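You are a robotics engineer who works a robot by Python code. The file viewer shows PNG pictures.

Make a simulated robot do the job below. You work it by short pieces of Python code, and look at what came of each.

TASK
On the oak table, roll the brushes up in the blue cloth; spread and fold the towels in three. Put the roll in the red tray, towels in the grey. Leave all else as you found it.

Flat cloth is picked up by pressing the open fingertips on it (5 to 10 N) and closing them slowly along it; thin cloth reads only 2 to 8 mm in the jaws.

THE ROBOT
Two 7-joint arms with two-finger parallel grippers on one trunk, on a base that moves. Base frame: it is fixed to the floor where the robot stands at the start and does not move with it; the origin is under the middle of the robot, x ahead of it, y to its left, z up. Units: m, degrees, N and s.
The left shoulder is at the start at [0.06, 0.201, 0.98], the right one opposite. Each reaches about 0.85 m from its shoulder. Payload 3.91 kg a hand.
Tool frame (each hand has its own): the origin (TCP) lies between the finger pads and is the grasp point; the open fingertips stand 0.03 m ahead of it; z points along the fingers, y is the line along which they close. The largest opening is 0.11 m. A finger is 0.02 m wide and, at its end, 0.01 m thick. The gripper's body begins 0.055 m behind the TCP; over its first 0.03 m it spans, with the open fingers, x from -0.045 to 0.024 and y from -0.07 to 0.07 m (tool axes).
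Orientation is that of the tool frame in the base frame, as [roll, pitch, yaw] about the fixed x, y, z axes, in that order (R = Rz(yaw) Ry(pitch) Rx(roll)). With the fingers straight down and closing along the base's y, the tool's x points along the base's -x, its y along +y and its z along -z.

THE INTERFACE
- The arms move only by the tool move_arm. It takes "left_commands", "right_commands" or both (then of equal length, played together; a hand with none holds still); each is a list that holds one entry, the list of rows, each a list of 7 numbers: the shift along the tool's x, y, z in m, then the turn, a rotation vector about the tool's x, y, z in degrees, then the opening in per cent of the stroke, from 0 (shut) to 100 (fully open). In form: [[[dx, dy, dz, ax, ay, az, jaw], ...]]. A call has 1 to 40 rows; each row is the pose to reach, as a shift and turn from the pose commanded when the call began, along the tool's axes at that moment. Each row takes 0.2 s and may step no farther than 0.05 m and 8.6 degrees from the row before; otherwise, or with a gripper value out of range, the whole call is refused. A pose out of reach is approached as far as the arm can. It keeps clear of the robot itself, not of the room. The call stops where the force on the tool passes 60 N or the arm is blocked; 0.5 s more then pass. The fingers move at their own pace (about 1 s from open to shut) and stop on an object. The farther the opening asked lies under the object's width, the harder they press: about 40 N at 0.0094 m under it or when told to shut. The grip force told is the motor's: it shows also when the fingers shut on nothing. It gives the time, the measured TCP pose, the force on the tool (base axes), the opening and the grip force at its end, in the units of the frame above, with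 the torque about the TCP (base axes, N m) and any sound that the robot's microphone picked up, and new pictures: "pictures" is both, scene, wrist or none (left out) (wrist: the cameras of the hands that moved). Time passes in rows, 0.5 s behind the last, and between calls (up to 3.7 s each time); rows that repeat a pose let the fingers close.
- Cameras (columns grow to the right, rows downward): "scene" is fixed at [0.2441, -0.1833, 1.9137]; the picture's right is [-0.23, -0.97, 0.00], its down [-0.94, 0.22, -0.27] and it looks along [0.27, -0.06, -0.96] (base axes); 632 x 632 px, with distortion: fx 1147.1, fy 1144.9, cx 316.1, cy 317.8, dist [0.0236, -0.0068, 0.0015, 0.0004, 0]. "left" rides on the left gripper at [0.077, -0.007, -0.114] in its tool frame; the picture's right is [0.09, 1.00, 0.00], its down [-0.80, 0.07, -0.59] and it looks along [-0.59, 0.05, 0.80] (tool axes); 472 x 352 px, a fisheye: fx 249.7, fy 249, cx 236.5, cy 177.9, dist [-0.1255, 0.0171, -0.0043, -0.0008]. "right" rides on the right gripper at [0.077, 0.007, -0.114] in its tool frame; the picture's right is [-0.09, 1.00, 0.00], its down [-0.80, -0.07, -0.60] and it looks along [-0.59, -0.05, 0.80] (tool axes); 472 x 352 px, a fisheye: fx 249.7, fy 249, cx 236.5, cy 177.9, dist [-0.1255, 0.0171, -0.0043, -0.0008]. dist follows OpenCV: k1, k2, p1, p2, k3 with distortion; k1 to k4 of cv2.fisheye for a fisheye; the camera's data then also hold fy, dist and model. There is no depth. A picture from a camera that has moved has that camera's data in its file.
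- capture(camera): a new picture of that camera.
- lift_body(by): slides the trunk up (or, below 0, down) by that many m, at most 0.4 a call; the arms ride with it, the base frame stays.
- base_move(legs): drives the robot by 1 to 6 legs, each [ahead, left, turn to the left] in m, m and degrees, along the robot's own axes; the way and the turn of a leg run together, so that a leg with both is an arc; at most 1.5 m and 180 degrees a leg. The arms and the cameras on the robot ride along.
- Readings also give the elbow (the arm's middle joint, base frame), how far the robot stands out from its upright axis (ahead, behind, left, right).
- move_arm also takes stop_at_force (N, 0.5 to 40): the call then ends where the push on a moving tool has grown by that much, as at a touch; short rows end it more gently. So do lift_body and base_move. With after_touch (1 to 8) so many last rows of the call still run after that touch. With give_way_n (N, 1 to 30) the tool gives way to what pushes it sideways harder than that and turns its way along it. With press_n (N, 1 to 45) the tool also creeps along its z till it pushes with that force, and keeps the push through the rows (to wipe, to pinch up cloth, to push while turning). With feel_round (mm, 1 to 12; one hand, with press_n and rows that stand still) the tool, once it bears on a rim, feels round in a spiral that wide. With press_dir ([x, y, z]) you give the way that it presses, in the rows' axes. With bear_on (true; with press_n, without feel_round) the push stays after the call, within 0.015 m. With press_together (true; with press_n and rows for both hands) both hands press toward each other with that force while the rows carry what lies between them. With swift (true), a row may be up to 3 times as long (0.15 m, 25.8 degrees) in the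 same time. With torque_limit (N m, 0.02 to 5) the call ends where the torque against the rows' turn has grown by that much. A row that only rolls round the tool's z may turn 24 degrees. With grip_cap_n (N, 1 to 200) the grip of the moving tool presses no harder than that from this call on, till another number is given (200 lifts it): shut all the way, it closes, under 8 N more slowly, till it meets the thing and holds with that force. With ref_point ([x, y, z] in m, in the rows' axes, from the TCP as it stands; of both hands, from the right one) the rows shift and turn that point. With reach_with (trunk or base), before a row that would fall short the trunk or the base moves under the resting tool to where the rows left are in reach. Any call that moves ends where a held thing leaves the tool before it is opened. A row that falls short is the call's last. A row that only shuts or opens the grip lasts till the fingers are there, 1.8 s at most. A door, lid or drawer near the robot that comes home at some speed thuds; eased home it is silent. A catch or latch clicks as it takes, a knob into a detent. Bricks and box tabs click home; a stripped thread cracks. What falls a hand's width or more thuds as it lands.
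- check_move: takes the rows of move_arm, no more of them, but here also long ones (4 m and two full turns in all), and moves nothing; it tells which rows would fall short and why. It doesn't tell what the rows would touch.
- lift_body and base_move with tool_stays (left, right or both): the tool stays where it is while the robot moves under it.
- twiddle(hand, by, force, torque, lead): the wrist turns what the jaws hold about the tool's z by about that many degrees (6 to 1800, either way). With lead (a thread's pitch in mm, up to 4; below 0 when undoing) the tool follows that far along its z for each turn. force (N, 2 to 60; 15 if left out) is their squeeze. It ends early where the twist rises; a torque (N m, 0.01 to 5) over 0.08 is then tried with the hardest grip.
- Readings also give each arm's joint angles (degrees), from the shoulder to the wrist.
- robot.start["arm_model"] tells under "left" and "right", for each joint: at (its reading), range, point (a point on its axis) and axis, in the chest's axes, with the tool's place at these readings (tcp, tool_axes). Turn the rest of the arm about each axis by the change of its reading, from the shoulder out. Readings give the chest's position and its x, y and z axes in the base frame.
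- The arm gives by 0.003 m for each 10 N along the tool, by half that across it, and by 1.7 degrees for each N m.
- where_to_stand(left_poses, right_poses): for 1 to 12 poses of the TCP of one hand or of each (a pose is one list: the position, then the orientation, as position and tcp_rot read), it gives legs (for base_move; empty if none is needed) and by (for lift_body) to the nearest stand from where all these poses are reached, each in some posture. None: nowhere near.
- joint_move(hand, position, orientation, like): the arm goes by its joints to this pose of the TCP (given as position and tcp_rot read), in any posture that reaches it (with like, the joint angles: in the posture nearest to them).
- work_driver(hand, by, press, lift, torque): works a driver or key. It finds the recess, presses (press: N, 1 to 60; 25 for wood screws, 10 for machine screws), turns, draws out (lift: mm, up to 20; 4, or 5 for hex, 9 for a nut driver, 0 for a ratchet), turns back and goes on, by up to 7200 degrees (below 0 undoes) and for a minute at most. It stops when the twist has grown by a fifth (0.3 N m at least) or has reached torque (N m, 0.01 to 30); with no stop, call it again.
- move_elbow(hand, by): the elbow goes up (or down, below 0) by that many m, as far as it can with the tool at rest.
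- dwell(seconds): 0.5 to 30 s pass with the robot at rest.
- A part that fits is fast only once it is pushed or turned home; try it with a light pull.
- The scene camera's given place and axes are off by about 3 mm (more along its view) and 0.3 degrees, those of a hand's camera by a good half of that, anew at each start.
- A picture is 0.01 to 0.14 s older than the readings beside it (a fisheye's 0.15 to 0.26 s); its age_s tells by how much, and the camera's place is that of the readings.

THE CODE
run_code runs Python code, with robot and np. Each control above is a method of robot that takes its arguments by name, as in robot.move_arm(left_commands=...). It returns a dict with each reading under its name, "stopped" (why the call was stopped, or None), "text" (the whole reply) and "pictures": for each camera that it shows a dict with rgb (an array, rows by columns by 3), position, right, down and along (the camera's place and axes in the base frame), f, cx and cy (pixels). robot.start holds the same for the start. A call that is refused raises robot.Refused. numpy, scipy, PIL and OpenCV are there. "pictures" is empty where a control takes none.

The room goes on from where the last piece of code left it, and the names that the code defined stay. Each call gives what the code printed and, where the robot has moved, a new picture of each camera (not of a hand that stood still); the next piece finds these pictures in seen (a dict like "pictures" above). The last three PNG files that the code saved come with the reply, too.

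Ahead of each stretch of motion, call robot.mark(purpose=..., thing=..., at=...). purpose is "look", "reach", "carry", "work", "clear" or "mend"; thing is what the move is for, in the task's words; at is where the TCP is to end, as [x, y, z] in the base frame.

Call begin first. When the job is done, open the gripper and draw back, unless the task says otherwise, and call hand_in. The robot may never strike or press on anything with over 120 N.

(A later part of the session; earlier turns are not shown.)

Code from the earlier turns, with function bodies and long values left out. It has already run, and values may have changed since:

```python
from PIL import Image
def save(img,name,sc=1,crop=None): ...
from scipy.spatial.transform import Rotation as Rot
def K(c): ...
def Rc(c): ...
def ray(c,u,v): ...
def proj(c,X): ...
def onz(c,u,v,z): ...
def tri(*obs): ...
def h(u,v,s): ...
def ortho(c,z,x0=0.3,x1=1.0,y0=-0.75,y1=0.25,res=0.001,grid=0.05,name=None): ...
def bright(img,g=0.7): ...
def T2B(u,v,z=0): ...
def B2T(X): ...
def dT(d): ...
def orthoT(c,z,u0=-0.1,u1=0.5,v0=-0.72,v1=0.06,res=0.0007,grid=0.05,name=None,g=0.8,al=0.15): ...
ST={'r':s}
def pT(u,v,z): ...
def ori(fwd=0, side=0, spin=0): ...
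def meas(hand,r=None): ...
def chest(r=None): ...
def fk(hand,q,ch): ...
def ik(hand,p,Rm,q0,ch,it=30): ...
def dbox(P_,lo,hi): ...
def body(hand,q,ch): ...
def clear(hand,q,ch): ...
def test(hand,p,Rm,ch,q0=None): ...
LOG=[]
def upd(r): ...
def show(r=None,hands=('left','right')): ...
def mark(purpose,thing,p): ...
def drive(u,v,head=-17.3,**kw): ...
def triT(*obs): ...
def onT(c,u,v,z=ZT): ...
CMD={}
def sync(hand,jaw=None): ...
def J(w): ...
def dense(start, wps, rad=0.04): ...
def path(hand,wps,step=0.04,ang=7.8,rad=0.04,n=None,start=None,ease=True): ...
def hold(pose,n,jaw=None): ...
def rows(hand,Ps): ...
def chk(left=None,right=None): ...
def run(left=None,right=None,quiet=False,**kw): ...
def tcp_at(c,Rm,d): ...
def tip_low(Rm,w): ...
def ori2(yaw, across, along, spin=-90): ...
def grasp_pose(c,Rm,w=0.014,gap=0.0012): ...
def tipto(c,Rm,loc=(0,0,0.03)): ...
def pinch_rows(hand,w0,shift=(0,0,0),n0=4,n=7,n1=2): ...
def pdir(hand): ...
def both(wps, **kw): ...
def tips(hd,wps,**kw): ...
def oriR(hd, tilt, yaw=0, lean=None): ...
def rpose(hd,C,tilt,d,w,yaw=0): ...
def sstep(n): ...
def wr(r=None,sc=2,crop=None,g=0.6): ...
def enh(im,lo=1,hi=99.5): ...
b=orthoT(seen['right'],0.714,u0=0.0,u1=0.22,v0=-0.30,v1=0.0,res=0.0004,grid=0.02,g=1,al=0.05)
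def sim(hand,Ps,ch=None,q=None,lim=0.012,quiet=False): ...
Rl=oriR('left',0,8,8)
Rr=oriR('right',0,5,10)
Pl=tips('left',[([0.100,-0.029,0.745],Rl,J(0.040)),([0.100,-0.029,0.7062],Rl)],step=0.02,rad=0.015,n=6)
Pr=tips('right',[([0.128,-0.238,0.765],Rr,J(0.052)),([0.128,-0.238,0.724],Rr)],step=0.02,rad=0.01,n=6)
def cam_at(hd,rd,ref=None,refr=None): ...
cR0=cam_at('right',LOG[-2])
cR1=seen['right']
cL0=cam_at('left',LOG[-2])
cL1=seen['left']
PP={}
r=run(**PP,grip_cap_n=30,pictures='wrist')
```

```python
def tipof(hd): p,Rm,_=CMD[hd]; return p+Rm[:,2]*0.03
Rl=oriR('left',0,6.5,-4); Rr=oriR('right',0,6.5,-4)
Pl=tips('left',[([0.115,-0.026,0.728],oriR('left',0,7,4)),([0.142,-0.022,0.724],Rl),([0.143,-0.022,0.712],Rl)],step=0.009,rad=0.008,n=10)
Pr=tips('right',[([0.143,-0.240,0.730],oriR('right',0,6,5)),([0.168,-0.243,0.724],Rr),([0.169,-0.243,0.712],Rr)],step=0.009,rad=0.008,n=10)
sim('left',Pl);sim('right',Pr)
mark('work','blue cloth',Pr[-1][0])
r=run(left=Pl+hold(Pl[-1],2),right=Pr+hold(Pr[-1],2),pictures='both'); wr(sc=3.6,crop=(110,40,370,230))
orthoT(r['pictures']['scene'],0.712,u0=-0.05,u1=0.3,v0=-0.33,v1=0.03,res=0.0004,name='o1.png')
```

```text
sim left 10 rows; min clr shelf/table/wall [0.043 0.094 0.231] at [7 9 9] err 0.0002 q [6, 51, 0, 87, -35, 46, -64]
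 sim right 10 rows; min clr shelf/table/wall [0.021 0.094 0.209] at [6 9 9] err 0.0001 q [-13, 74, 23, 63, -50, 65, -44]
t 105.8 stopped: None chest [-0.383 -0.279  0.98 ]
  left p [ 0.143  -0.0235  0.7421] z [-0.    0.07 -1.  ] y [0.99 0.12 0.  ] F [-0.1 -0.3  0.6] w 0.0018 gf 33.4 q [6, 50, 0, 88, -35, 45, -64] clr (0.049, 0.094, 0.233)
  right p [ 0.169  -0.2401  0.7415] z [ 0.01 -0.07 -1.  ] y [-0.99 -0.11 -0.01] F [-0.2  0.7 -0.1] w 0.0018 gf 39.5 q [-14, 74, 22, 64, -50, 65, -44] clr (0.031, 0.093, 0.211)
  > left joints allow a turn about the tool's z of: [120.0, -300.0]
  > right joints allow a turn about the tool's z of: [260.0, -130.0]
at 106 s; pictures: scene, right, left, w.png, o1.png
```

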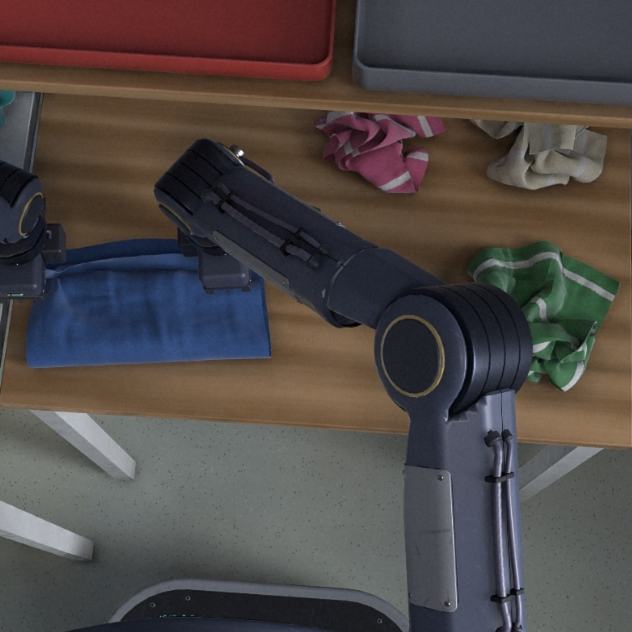

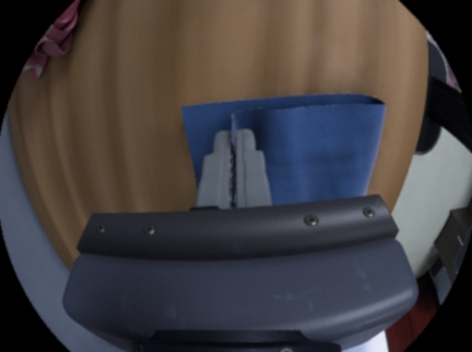

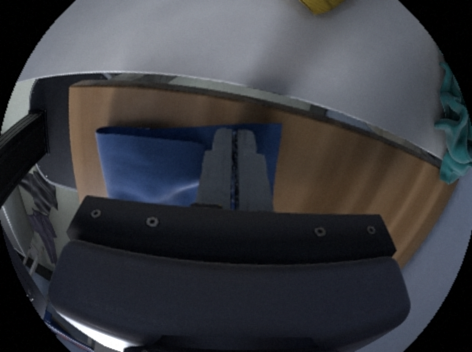

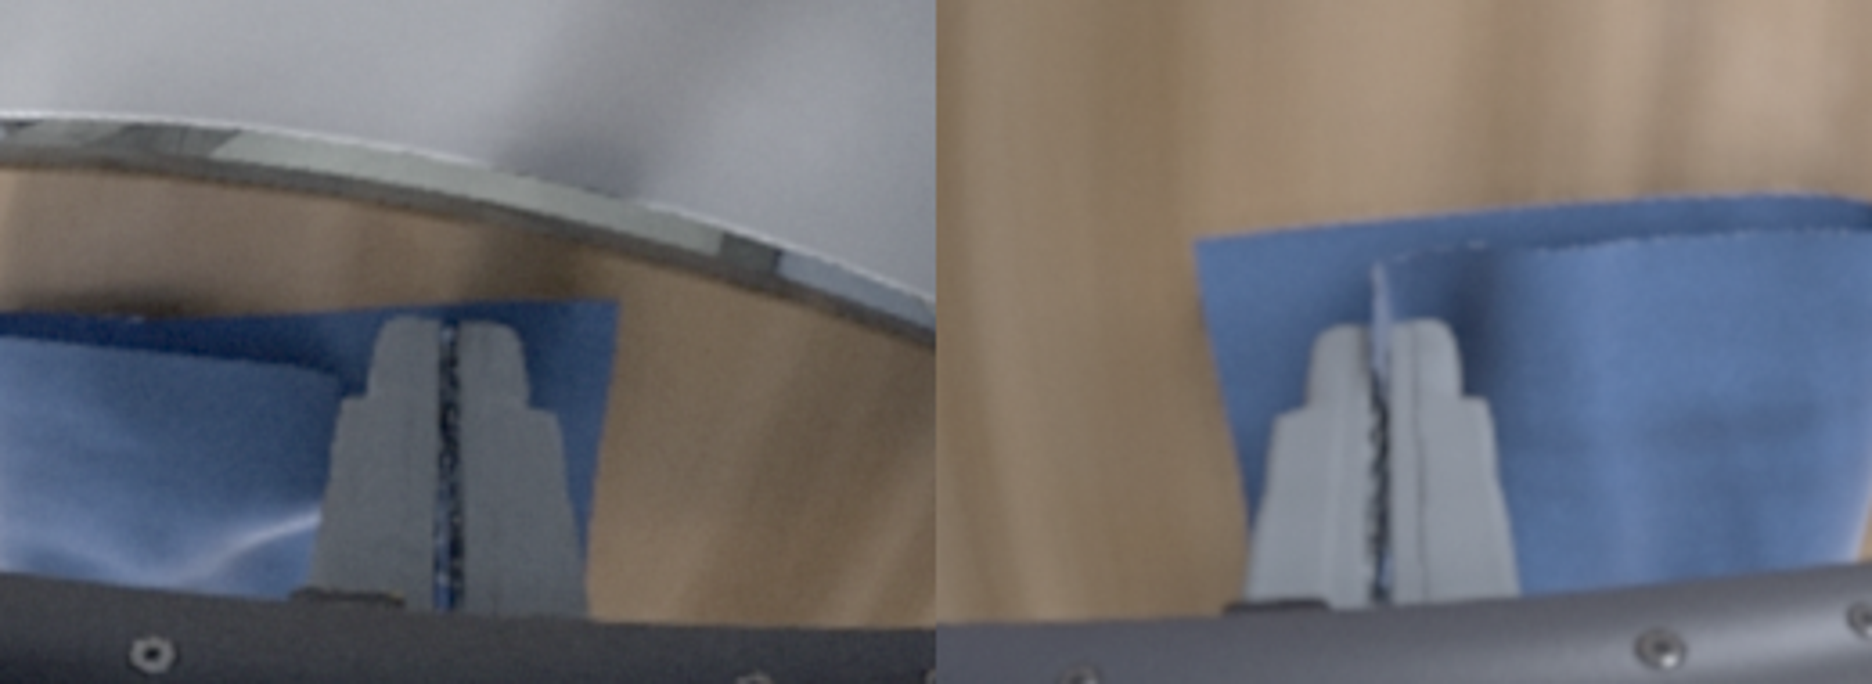

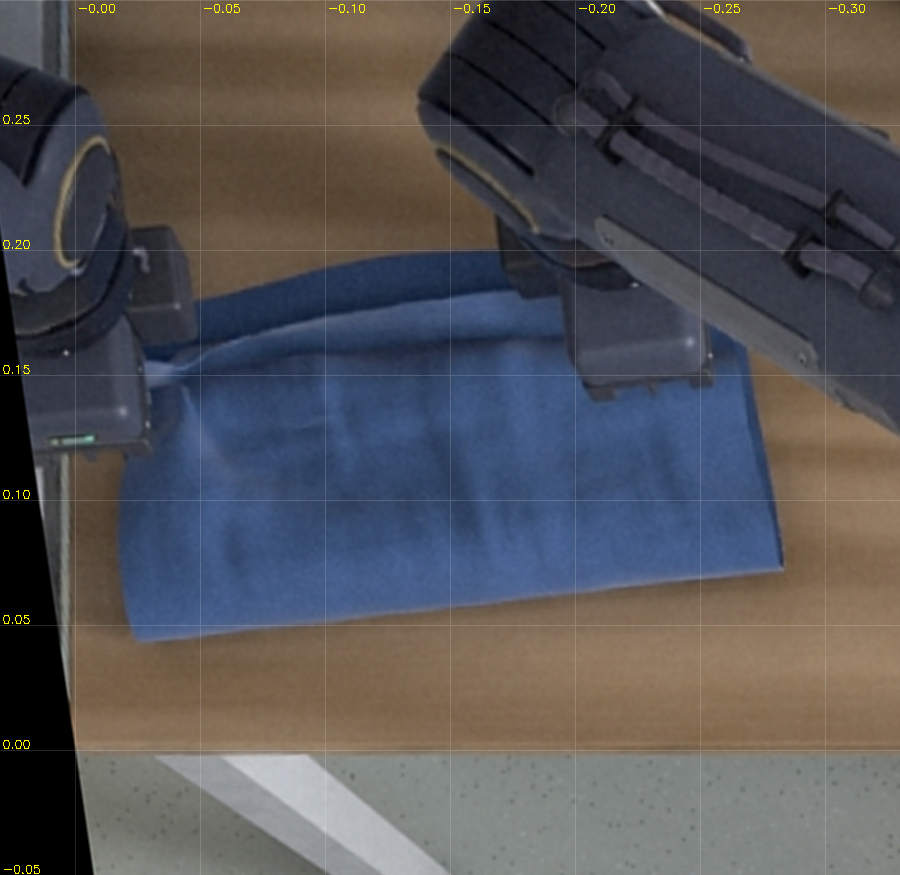

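```python
Rl2=oriR('left',0,4,-4); Rr2=oriR('right',0,4,-4)
Pl=tips('left',[([0.143,-0.0205,0.710],Rl),([0.144,-0.0205,0.7018],Rl)],n=3,rad=0.002)
Pr=tips('right',[([0.169,-0.2445,0.710],Rr),([0.170,-0.2445,0.7018],Rr)],n=3,rad=0.002)
Pl+=tips('left',[([0.188,-0.022,0.7018],Rl2)],start=Pl[-1],n=9)
Pr+=tips('right',[([0.204,-0.247,0.7018],Rr2)],start=Pr[-1],n=9)
sim('left',Pl);sim('right',Pr)
r=run(left=Pl+hold(Pl[-1],2),right=Pr+hold(Pr[-1],2),pictures='both'); wr(sc=2)
orthoT(r['pictures']['scene'],0.712,u0=-0.05,u1=0.3,v0=-0.33,v1=0.03,res=0.0004,name='o1.png')
```

```text
sim left 12 rows; min clr shelf/table/wall [0.028 0.083 0.188] at [11  2 11] err 0.0001 q [7, 57, 2, 75, -34, 51, -69]
 sim right 12 rows; min clr shelf/table/wall [0.026 0.083 0.175] at [10  2 11] err 0.0001 q [-13, 80, 23, 52, -49, 69, -49]
t 108.7 stopped: None chest [-0.384 -0.279  0.98 ]
  left p [ 0.1885 -0.0245  0.7334] z [-0.01  0.07 -1.  ] y [ 1.    0.07 -0.01] F [-1.5 -0.5  4.2] w 0.0018 gf 33.9 q [7, 57, 2, 75, -34, 51, -69] clr (0.026, 0.086, 0.189)
  right p [ 0.2029 -0.2443  0.734 ] z [-0.   -0.07 -1.  ] y [-1.   -0.08  0.01] F [-1.9  0.6  6.7] w 0.0018 gf 40.1 q [-14, 79, 22, 52, -49, 69, -49] clr (0.023, 0.086, 0.177)
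  > left joints allow a turn about the tool's z of: [110.0, -290.0]
  > right joints allow a turn about the tool's z of: [250.0, -130.0]
at 109 s; pictures: scene, right, left, w.png, o1.png
```

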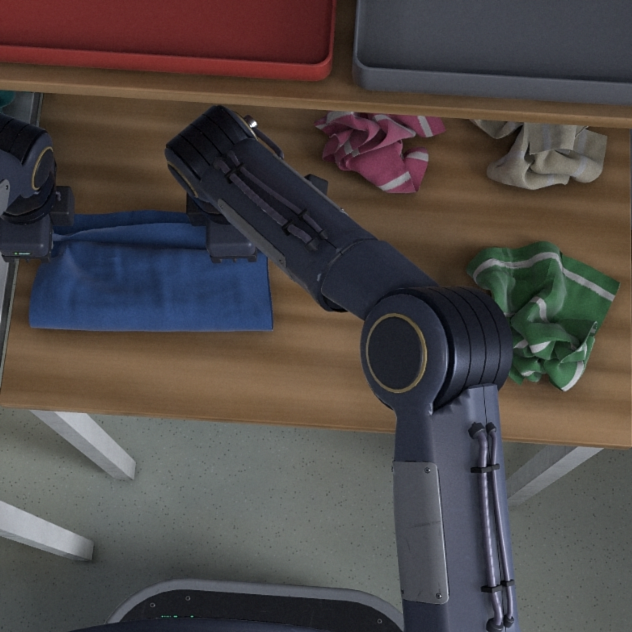

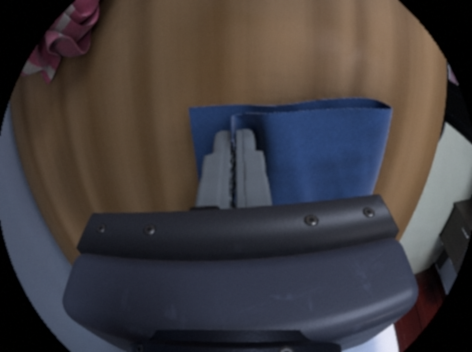

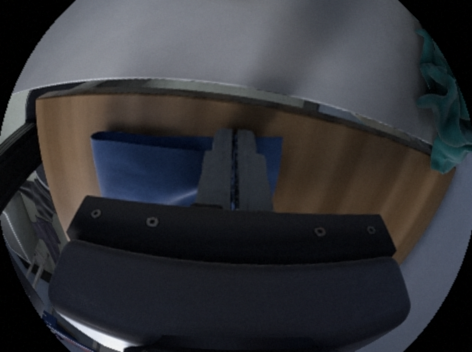

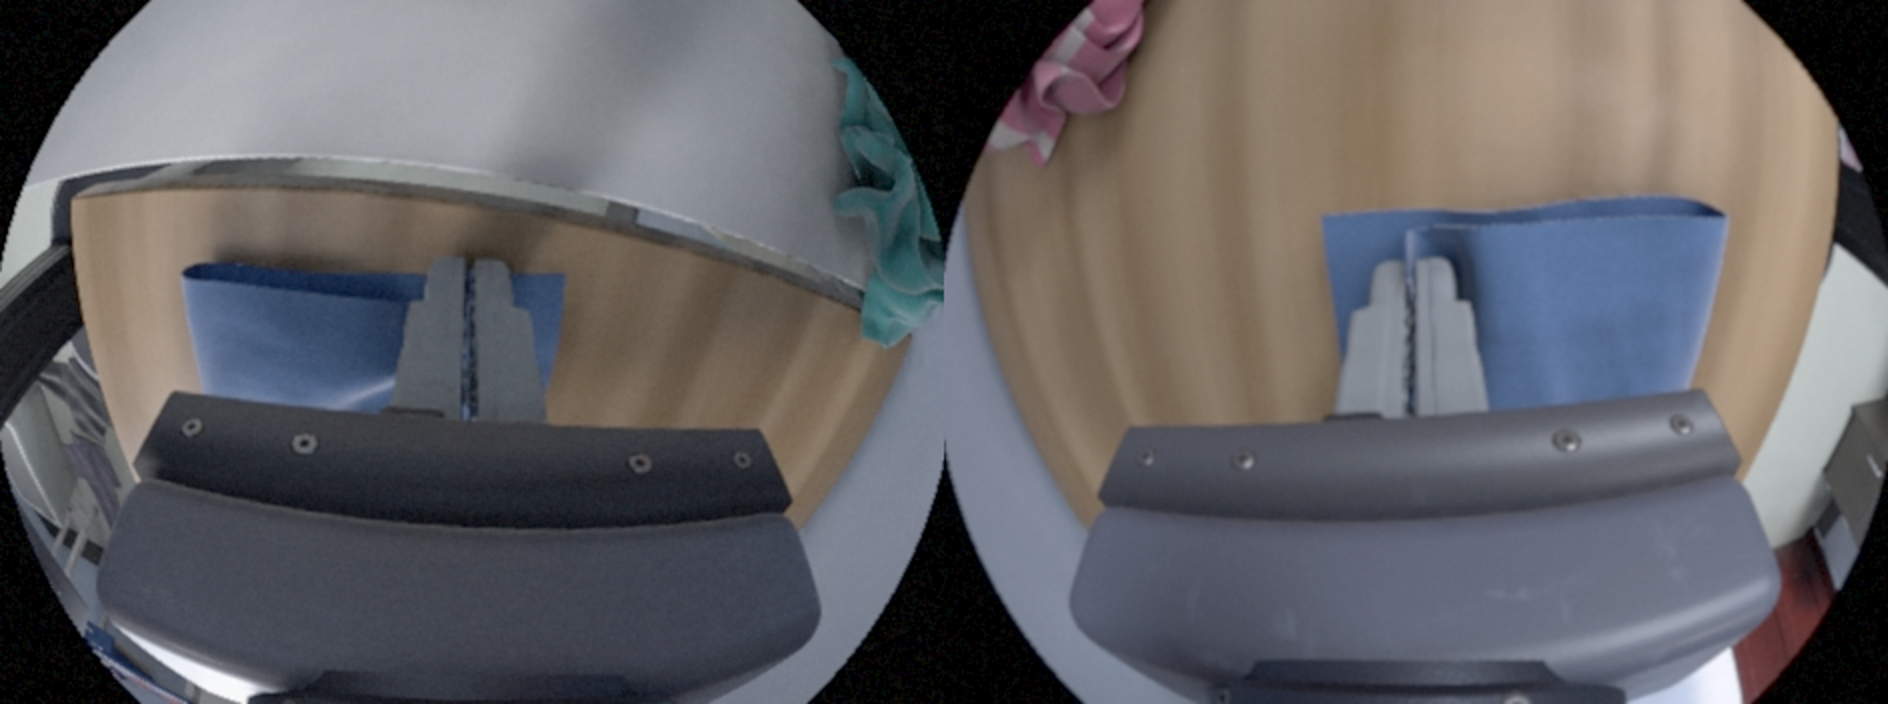

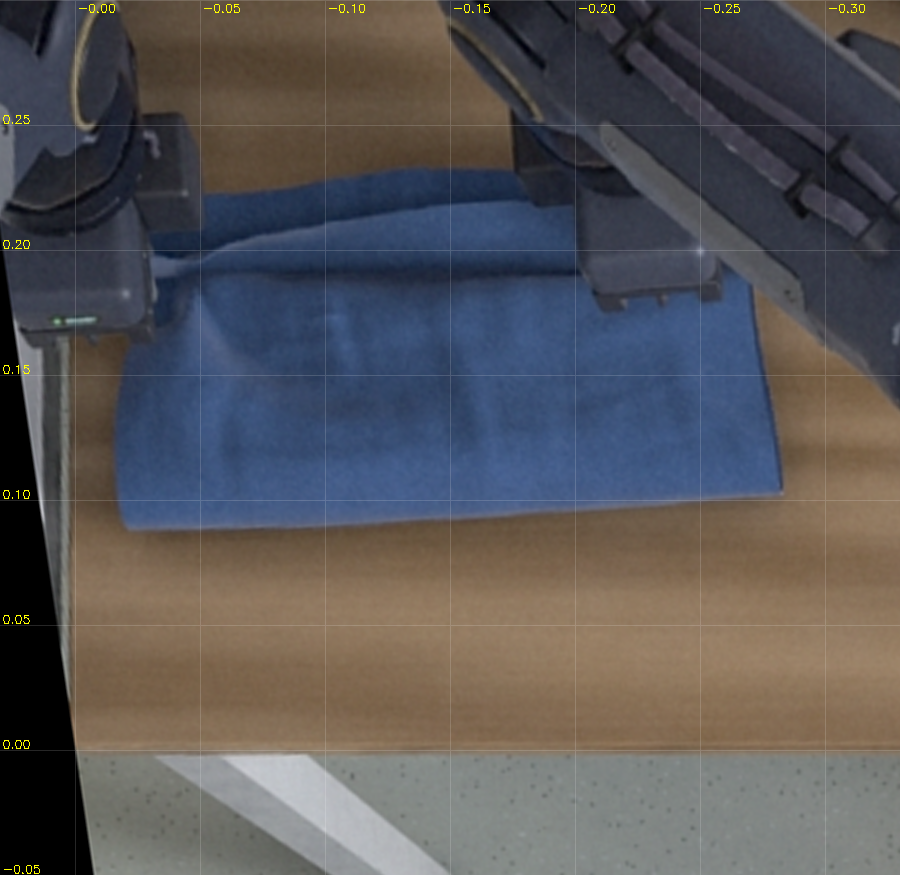

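```python
Rl2=oriR('left',0,3,-4); Rr2=oriR('right',0,3,-4)
Pl=tips('left',[([0.188,-0.0205,0.7052],Rl2)],n=2); Pr=tips('right',[([0.203,-0.2485,0.7056],Rr2)],n=2)
Pl+=tips('left',[([0.130,-0.0205,0.7052],Rl2)],start=Pl[-1],n=12)
Pr+=tips('right',[([0.143,-0.2485,0.7056],Rr2)],start=Pr[-1],n=12)
sim('left',Pl);sim('right',Pr)
r=run(left=Pl+hold(Pl[-1],2),right=Pr+hold(Pr[-1],2),pictures='both'); wr(sc=2)
orthoT(r['pictures']['scene'],0.712,u0=-0.05,u1=0.3,v0=-0.33,v1=0.03,res=0.0004,name='o1.png')
```

```text
sim left 14 rows; min clr shelf/table/wall [0.026 0.085 0.188] at [0 0 0] err 0.0001 q [6, 50, 0, 90, -36, 43, -66]
 sim right 14 rows; min clr shelf/table/wall [0.023 0.085 0.176] at [1 0 0] err 0.0001 q [-13, 72, 21, 71, -50, 61, -38]
t 112.2 stopped: None chest [-0.383 -0.279  0.981]
  left p [ 0.13   -0.0231  0.7343] z [-0.    0.07 -1.  ] y [1.   0.05 0.  ] F [ 0.  -1.4  0.5] w 0.0018 gf 34.4 q [6, 50, 0, 91, -36, 42, -66] clr (0.063, 0.087, 0.249)
  right p [ 0.1436 -0.246   0.7355] z [ 0.   -0.07 -1.  ] y [-1.   -0.05  0.  ] F [0.1 1.4 1.4] w 0.0018 gf 39.8 q [-13, 72, 22, 70, -51, 62, -36] clr (0.047, 0.088, 0.237)
  > left joints allow a turn about the tool's z of: [120.0, -300.0]
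  > right joints allow a turn about the tool's z of: [260.0, -140.0]
at 112 s; pictures: scene, right, left, w.png, o1.png
```

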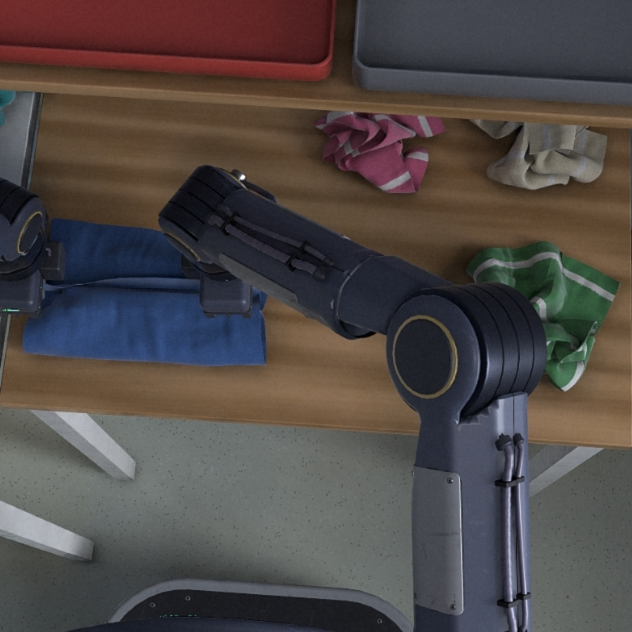

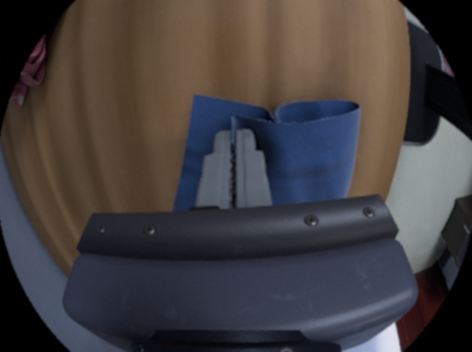

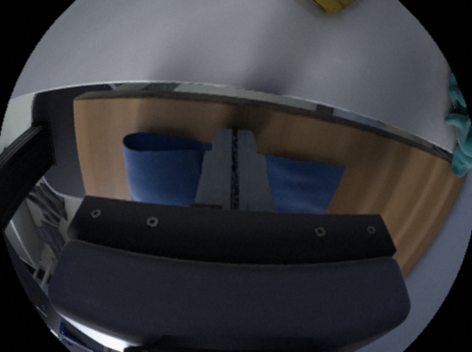

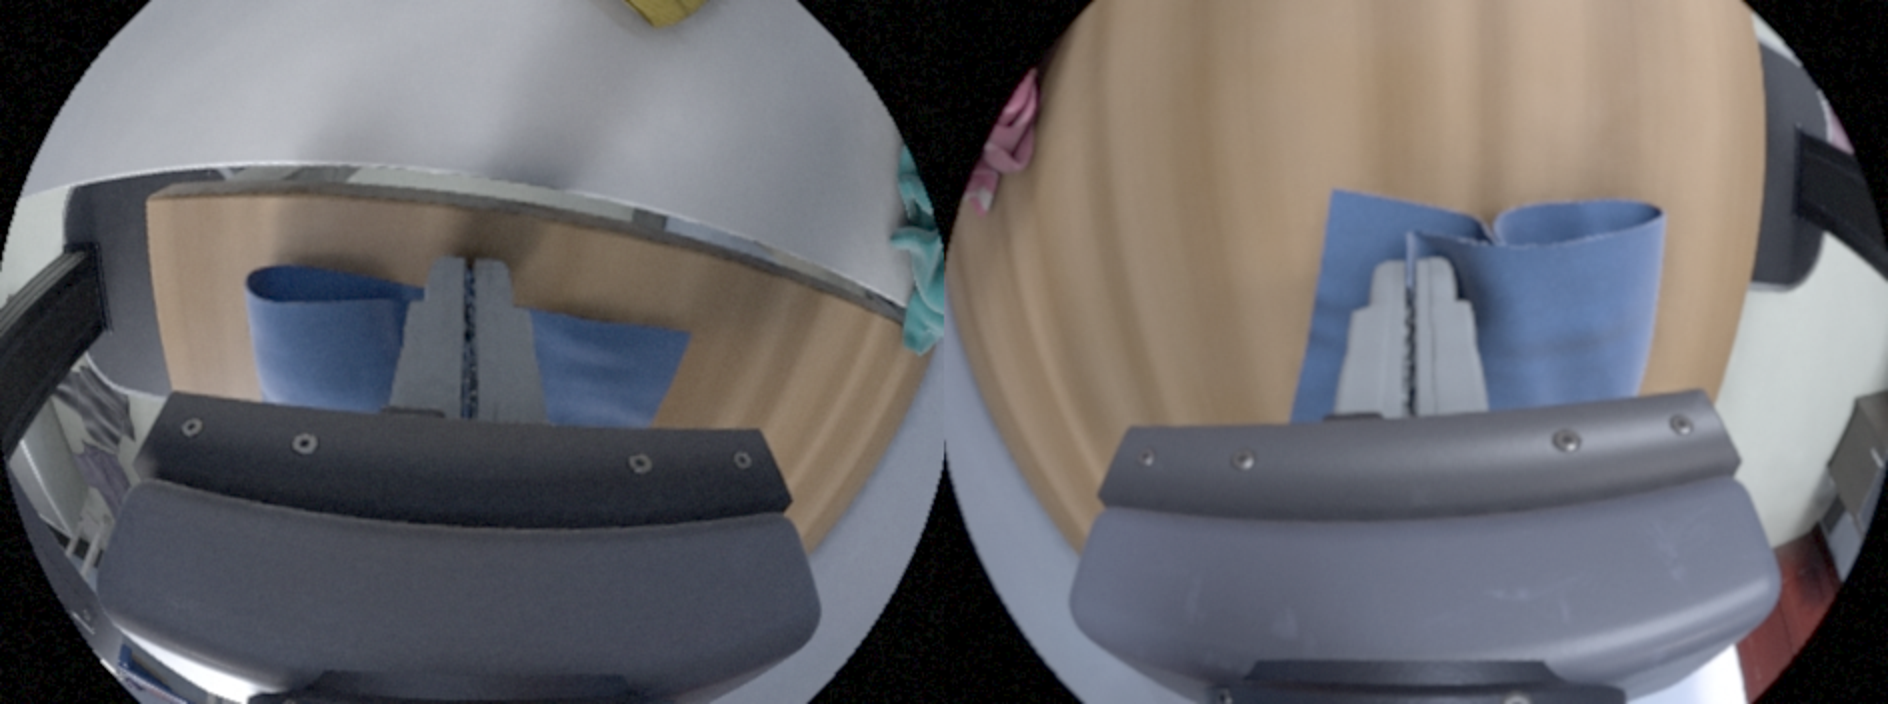

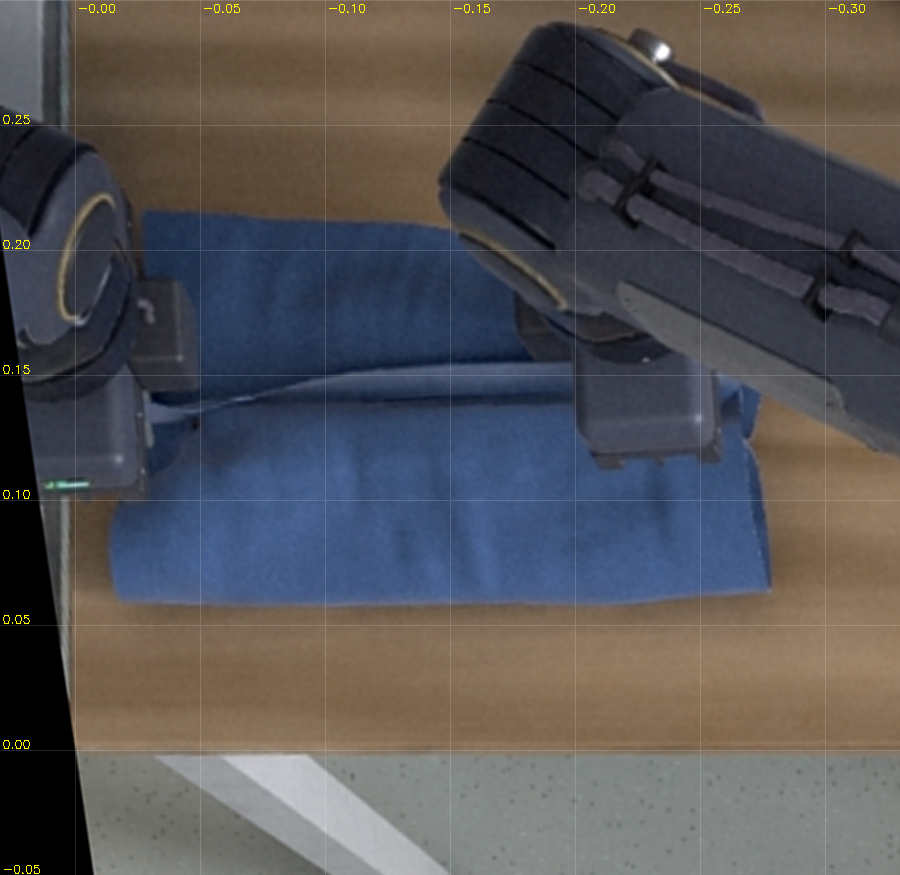

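```python
Pr=tips('right',[([0.1436,-0.2485,0.7022],Rr2)],n=2); Pr+=tips('right',[([0.160,-0.2495,0.7022],oriR('right',0,8,-4))],start=Pr[-1],n=10)
Pl=tips('left',[([0.130,-0.022,0.7054],Rl2)],n=2); Pl+=tips('left',[([0.106,-0.028,0.7054],oriR('left',0,8,-4))],start=Pl[-1],n=10)
sim('left',Pl);sim('right',Pr)
r=run(left=Pl+hold(Pl[-1],2),right=Pr+hold(Pr[-1],2),pictures='both'); wr(sc=2)
orthoT(r['pictures']['scene'],0.712,u0=-0.05,u1=0.3,v0=-0.33,v1=0.03,res=0.0004,name='o1.png')
```

```text
sim left 12 rows; min clr shelf/table/wall [0.061 0.086 0.247] at [1 0 0] err 0.0 q [4, 48, -2, 96, -36, 40, -59]
 sim right 12 rows; min clr shelf/table/wall [0.043 0.084 0.218] at [10  1 11] err 0.0 q [-12, 74, 23, 66, -52, 63, -44]
t 115.2 stopped: None chest [-0.383 -0.279  0.981]
  left p [ 0.1064 -0.03    0.7353] z [-0.01  0.07 -1.  ] y [0.99 0.13 0.  ] F [-0.  -0.9  0.2] w 0.0018 gf 33.5 q [4, 48, -2, 96, -36, 40, -59] clr (0.078, 0.088, 0.268)
  right p [ 0.1589 -0.2471  0.7339] z [ 0.01 -0.06 -1.  ] y [-0.99 -0.14 -0.  ] F [-1.4  1.5  4.5] w 0.0018 gf 40.3 q [-12, 74, 23, 67, -52, 63, -44] clr (0.041, 0.087, 0.221)
  > left joints allow a turn about the tool's z of: [130.0, -300.0]
  > right joints allow a turn about the tool's z of: [270.0, -130.0]
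at 115 s; pictures: scene, right, left, w.png, o1.png
```

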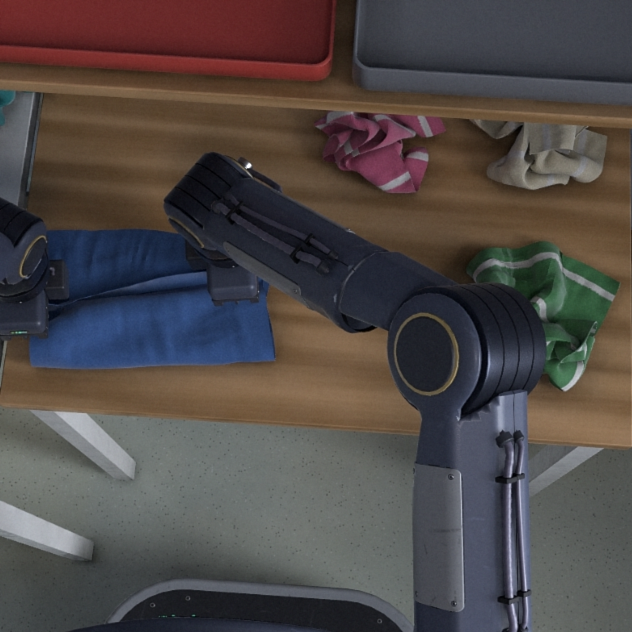

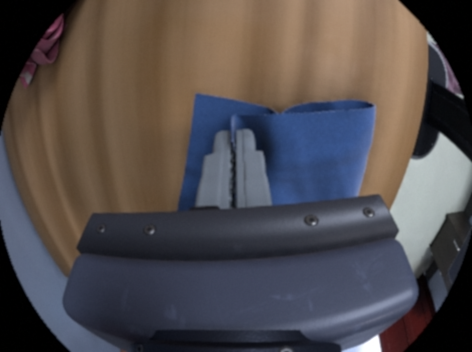

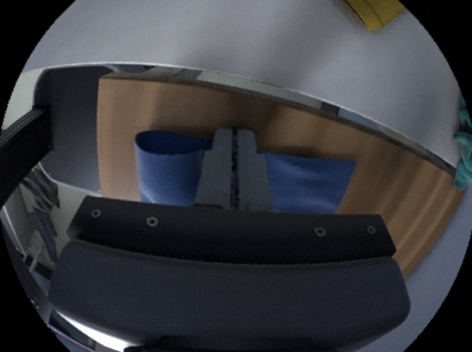

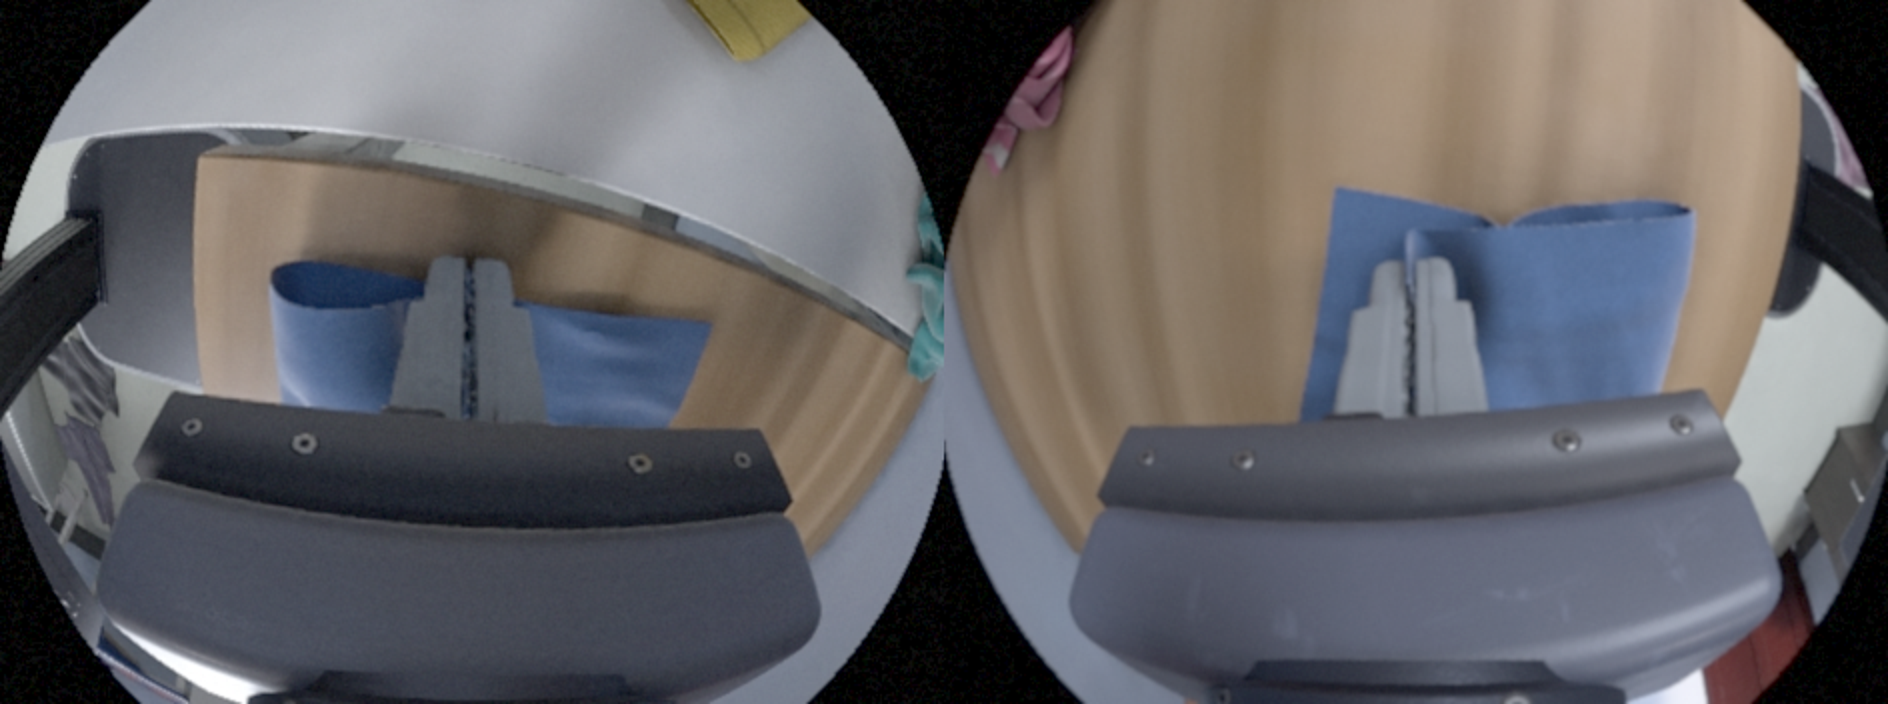

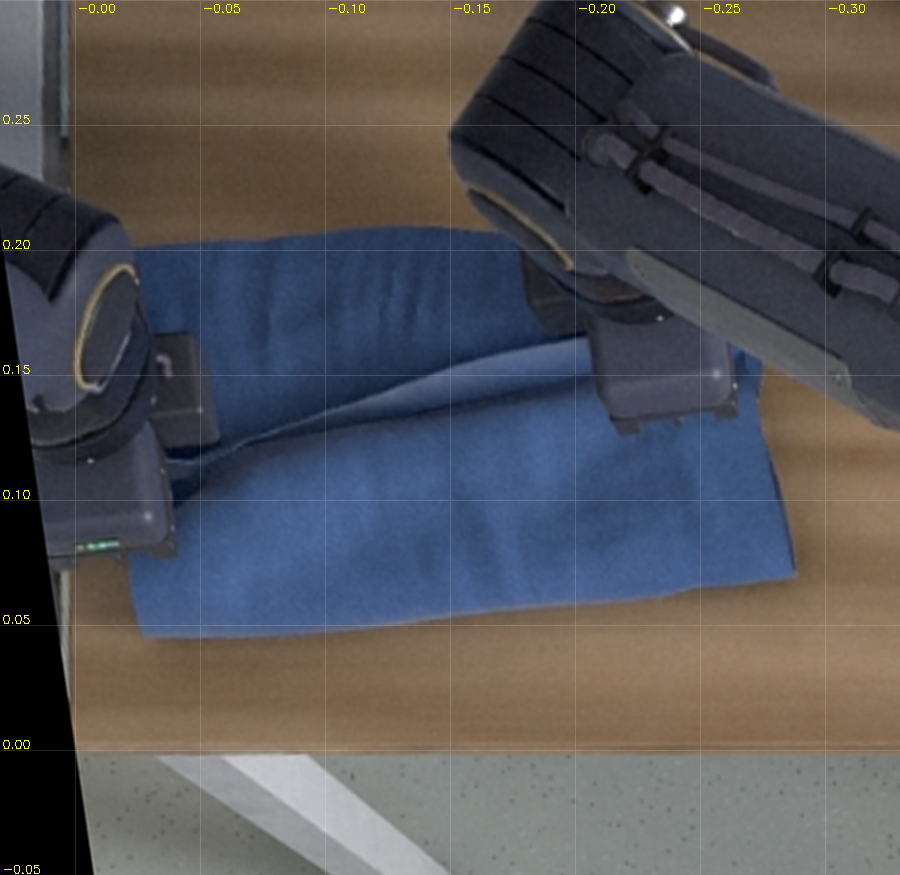

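```python
PP={}
for hd,tp,v2,u2,wv in (('left',[0.121,-0.027,0.7085],-0.088,0.066,0.01),('right',[0.146,-0.2505,0.7095],-0.160,0.074,-0.01)):
    t0=tipof(hd); Ra=oriR(hd,-28,6,0)
    a=tips(hd,[([t0[0],t0[1],0.7085],CMD[hd][1]),(tp,Ra)],n=6,rad=0.003)
    a+=hold(a[-1],3,J(0.014)); Rb_=oriR(hd,0,5,14)
    a+=tips(hd,[(np.array(tp)+[0.022,wv,0.016],Ra),(np.array(tp)+[0.0,wv,0.04],oriR(hd,-8,6,8)),([u2,v2,0.745],Rb_,0.)],start=a[-1],n=11,rad=0.012)
    PP[hd]=a
chk(PP['left'],PP['right'])
mark('reach','blue cloth with the brushes',PP['right'][-1][0])
r=run(**PP,pictures='both'); wr(sc=2)
orthoT(r['pictures']['scene'],0.712,u0=-0.05,u1=0.3,v0=-0.33,v1=0.03,res=0.0004,name='o1.png')
a=orthoT(r['pictures']['left'],0.712,u0=0.0,u1=0.24,v0=-0.16,v1=0.02,res=0.0004,grid=0.02,g=0.6,al=0.07)
b=orthoT(r['pictures']['right'],0.712,u0=0.0,u1=0.24,v0=-0.30,v1=-0.12,res=0.0004,grid=0.02,g=0.8,al=0.07)
Image.fromarray(np.hstack([a,b])).save('o2.png')
```

```text
sim left 20 rows; min clr shelf/table/wall [0.004 0.051 0.155] at [11  5  9] err 0.0001 q [15, 39, 11, 107, -23, 35, -73]
Traceback (most recent call last):
  File "code44", line 9, in <module>
    chk(PP['left'],PP['right'])
    ~~~^^^^^^^^^^^^^^^^^^^^^^^^
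  File "code10", line 67, in chk
    if Ps: sim(hd,Ps); Ps=Ps+hold(Ps[-1],n-len(Ps)); kw[hd+'_commands']=[rows(hd,Ps)[:40]]
           ~~~^^^^^^^
  File "code37", line 8, in sim
    if lim is not None: assert cl[:,0].min()>=lim and cl[:,2].min()>=0.01 and cl[:,1].min()>=0.004 and em<0.004,'path too tight'
                               ^^^^^^^^^^^^^^^^^^^^^^^^^^^^^^^^^^^^^^^^^^^^^^^^^^^^^^^^^^^^^^^^^^^^^^^^^^^^^^^^
AssertionError: path too tight
at 115 s; pictures: none, as the robot has not moved
```

```python
PP={}
for hd,tp,v2,u2,wv in (('left',[0.121,-0.027,0.7085],-0.088,0.066,0.0),('right',[0.144,-0.2505,0.7095],-0.160,0.074,-0.0)):
    t0=tipof(hd); Ra=oriR(hd,-24,6,0); tp=np.array(tp)
    a=tips(hd,[([t0[0],t0[1],0.7085],CMD[hd][1]),(tp,Ra)],n=6,rad=0.003)
    a+=hold(a[-1],3,J(0.014)); Rb_=oriR(hd,0,5,14)
    a+=tips(hd,[(tp+[0.018,wv,0.012],oriR(hd,-20,6,3)),([tp[0]+0.012,tp[1],0.734],oriR(hd,4,6,8)),([u2,v2,0.742],Rb_,0.)],start=a[-1],n=12,rad=0.008)
    PP[hd]=a
chk(PP['left'],PP['right'])
mark('reach','blue cloth with the brushes',PP['right'][-1][0])
r=run(**PP,pictures='both'); wr(sc=2)
orthoT(r['pictures']['scene'],0.712,u0=-0.05,u1=0.3,v0=-0.33,v1=0.03,res=0.0004,name='o1.png')
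a=orthoT(r['pictures']['left'],0.712,u0=0.0,u1=0.24,v0=-0.16,v1=0.02,res=0.0004,grid=0.02,g=0.6,al=0.07)
b=orthoT(r['pictures']['right'],0.712,u0=0.0,u1=0.24,v0=-0.30,v1=-0.12,res=0.0004,grid=0.02,g=0.8,al=0.07)
Image.fromarray(np.hstack([a,b])).save('o2.png')
```

```text
sim left 21 rows; min clr shelf/table/wall [0.014 0.058 0.178] at [10  5  9] err 0.0 q [15, 39, 11, 107, -23, 35, -73]
 sim right 21 rows; min clr shelf/table/wall [0.008 0.059 0.145] at [11  5  9] err 0.0001 q [-12, 67, 29, 84, -46, 47, -33]
Traceback (most recent call last):
  File "code45", line 9, in <module>
    chk(PP['left'],PP['right'])
    ~~~^^^^^^^^^^^^^^^^^^^^^^^^
  File "code10", line 67, in chk
    if Ps: sim(hd,Ps); Ps=Ps+hold(Ps[-1],n-len(Ps)); kw[hd+'_commands']=[rows(hd,Ps)[:40]]
           ~~~^^^^^^^
  File "code37", line 8, in sim
    if lim is not None: assert cl[:,0].min()>=lim and cl[:,2].min()>=0.01 and cl[:,1].min()>=0.004 and em<0.004,'path too tight'
                               ^^^^^^^^^^^^^^^^^^^^^^^^^^^^^^^^^^^^^^^^^^^^^^^^^^^^^^^^^^^^^^^^^^^^^^^^^^^^^^^^
AssertionError: path too tight
at 115 s; pictures: none, as the robot has not moved
```

```python
def body(hand,q,ch):
    tp,tR,pts,ax=fk(hand,q,ch); B=[]
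    for a in np.linspace(0,1,10): B.append(np.r_[pts[3]*(1-a)+pts[5]*a,0.055-0.010*a])
    for a in np.linspace(0,1,6): B.append(np.r_[pts[1]*(1-a)+pts[3]*a,0.06])
    for sg in (-1,1): B.append(np.r_[pts[5]+sg*0.022*ax[5],0.04])
    for zz in (-0.17,-0.14): B.append(np.r_[tp+tR@[0,0,zz],0.042])
    for x in (-0.045,0.024):
        for y in (-0.07,0,0.07):
            for zz in (-0.055,-0.10): B.append(np.r_[tp+tR@[x,y,zz],0.0])
    B.append(np.r_[tp+tR@[0.085,0,-0.125],0.025])
    return np.array(B)
chk(PP['left'],PP['right'])
mark('reach','blue cloth with the brushes',PP['right'][-1][0])
r=run(**PP,pictures='both'); wr(sc=2)
def pk(r=None,z=0.712):
    r=r or ST['r']
    orthoT(r['pictures']['scene'],z,u0=-0.05,u1=0.3,v0=-0.33,v1=0.03,res=0.0004,name='o1.png')
    a=orthoT(r['pictures']['left'],z,u0=0.0,u1=0.26,v0=-0.16,v1=0.02,res=0.0004,grid=0.02,g=0.6,al=0.07)
    b=orthoT(r['pictures']['right'],z,u0=0.0,u1=0.26,v0=-0.30,v1=-0.12,res=0.0004,grid=0.02,g=0.8,al=0.07)
    Image.fromarray(np.hstack([a,b])).save('o2.png')
pk()
```

```text
sim left 21 rows; min clr shelf/table/wall [0.023 0.058 0.188] at [10  5  9] err 0.0 q [15, 39, 11, 107, -23, 35, -73]
 sim right 21 rows; min clr shelf/table/wall [0.016 0.059 0.157] at [11  5  9] err 0.0001 q [-12, 67, 29, 84, -46, 47, -33]
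 check: every row is in reach
t 120.4 stopped: None chest [-0.383 -0.279  0.98 ]
  left p [ 0.0654 -0.0807  0.7717] z [ 0.02 -0.24 -0.97] y [ 1.    0.09 -0.  ] F [-0.   0.1  0.2] w 0.0 gf 0.1 q [15, 39, 11, 107, -23, 35, -72] clr (0.12, 0.12, 0.314)
  right p [ 0.0745 -0.1675  0.77  ] z [-0.02  0.24 -0.97] y [-1.   -0.09 -0.  ] F [-0.3  0.5 -0.3] w 0.0017 gf 40.1 q [-13, 66, 30, 84, -46, 47, -32] clr (0.092, 0.119, 0.303)
  > left joints allow a turn about the tool's z of: [130.0, -310.0]
  > right joints allow a turn about the tool's z of: [270.0, -150.0]
at 120 s; pictures: scene, right, left, w.png, o1.png, o2.png
```

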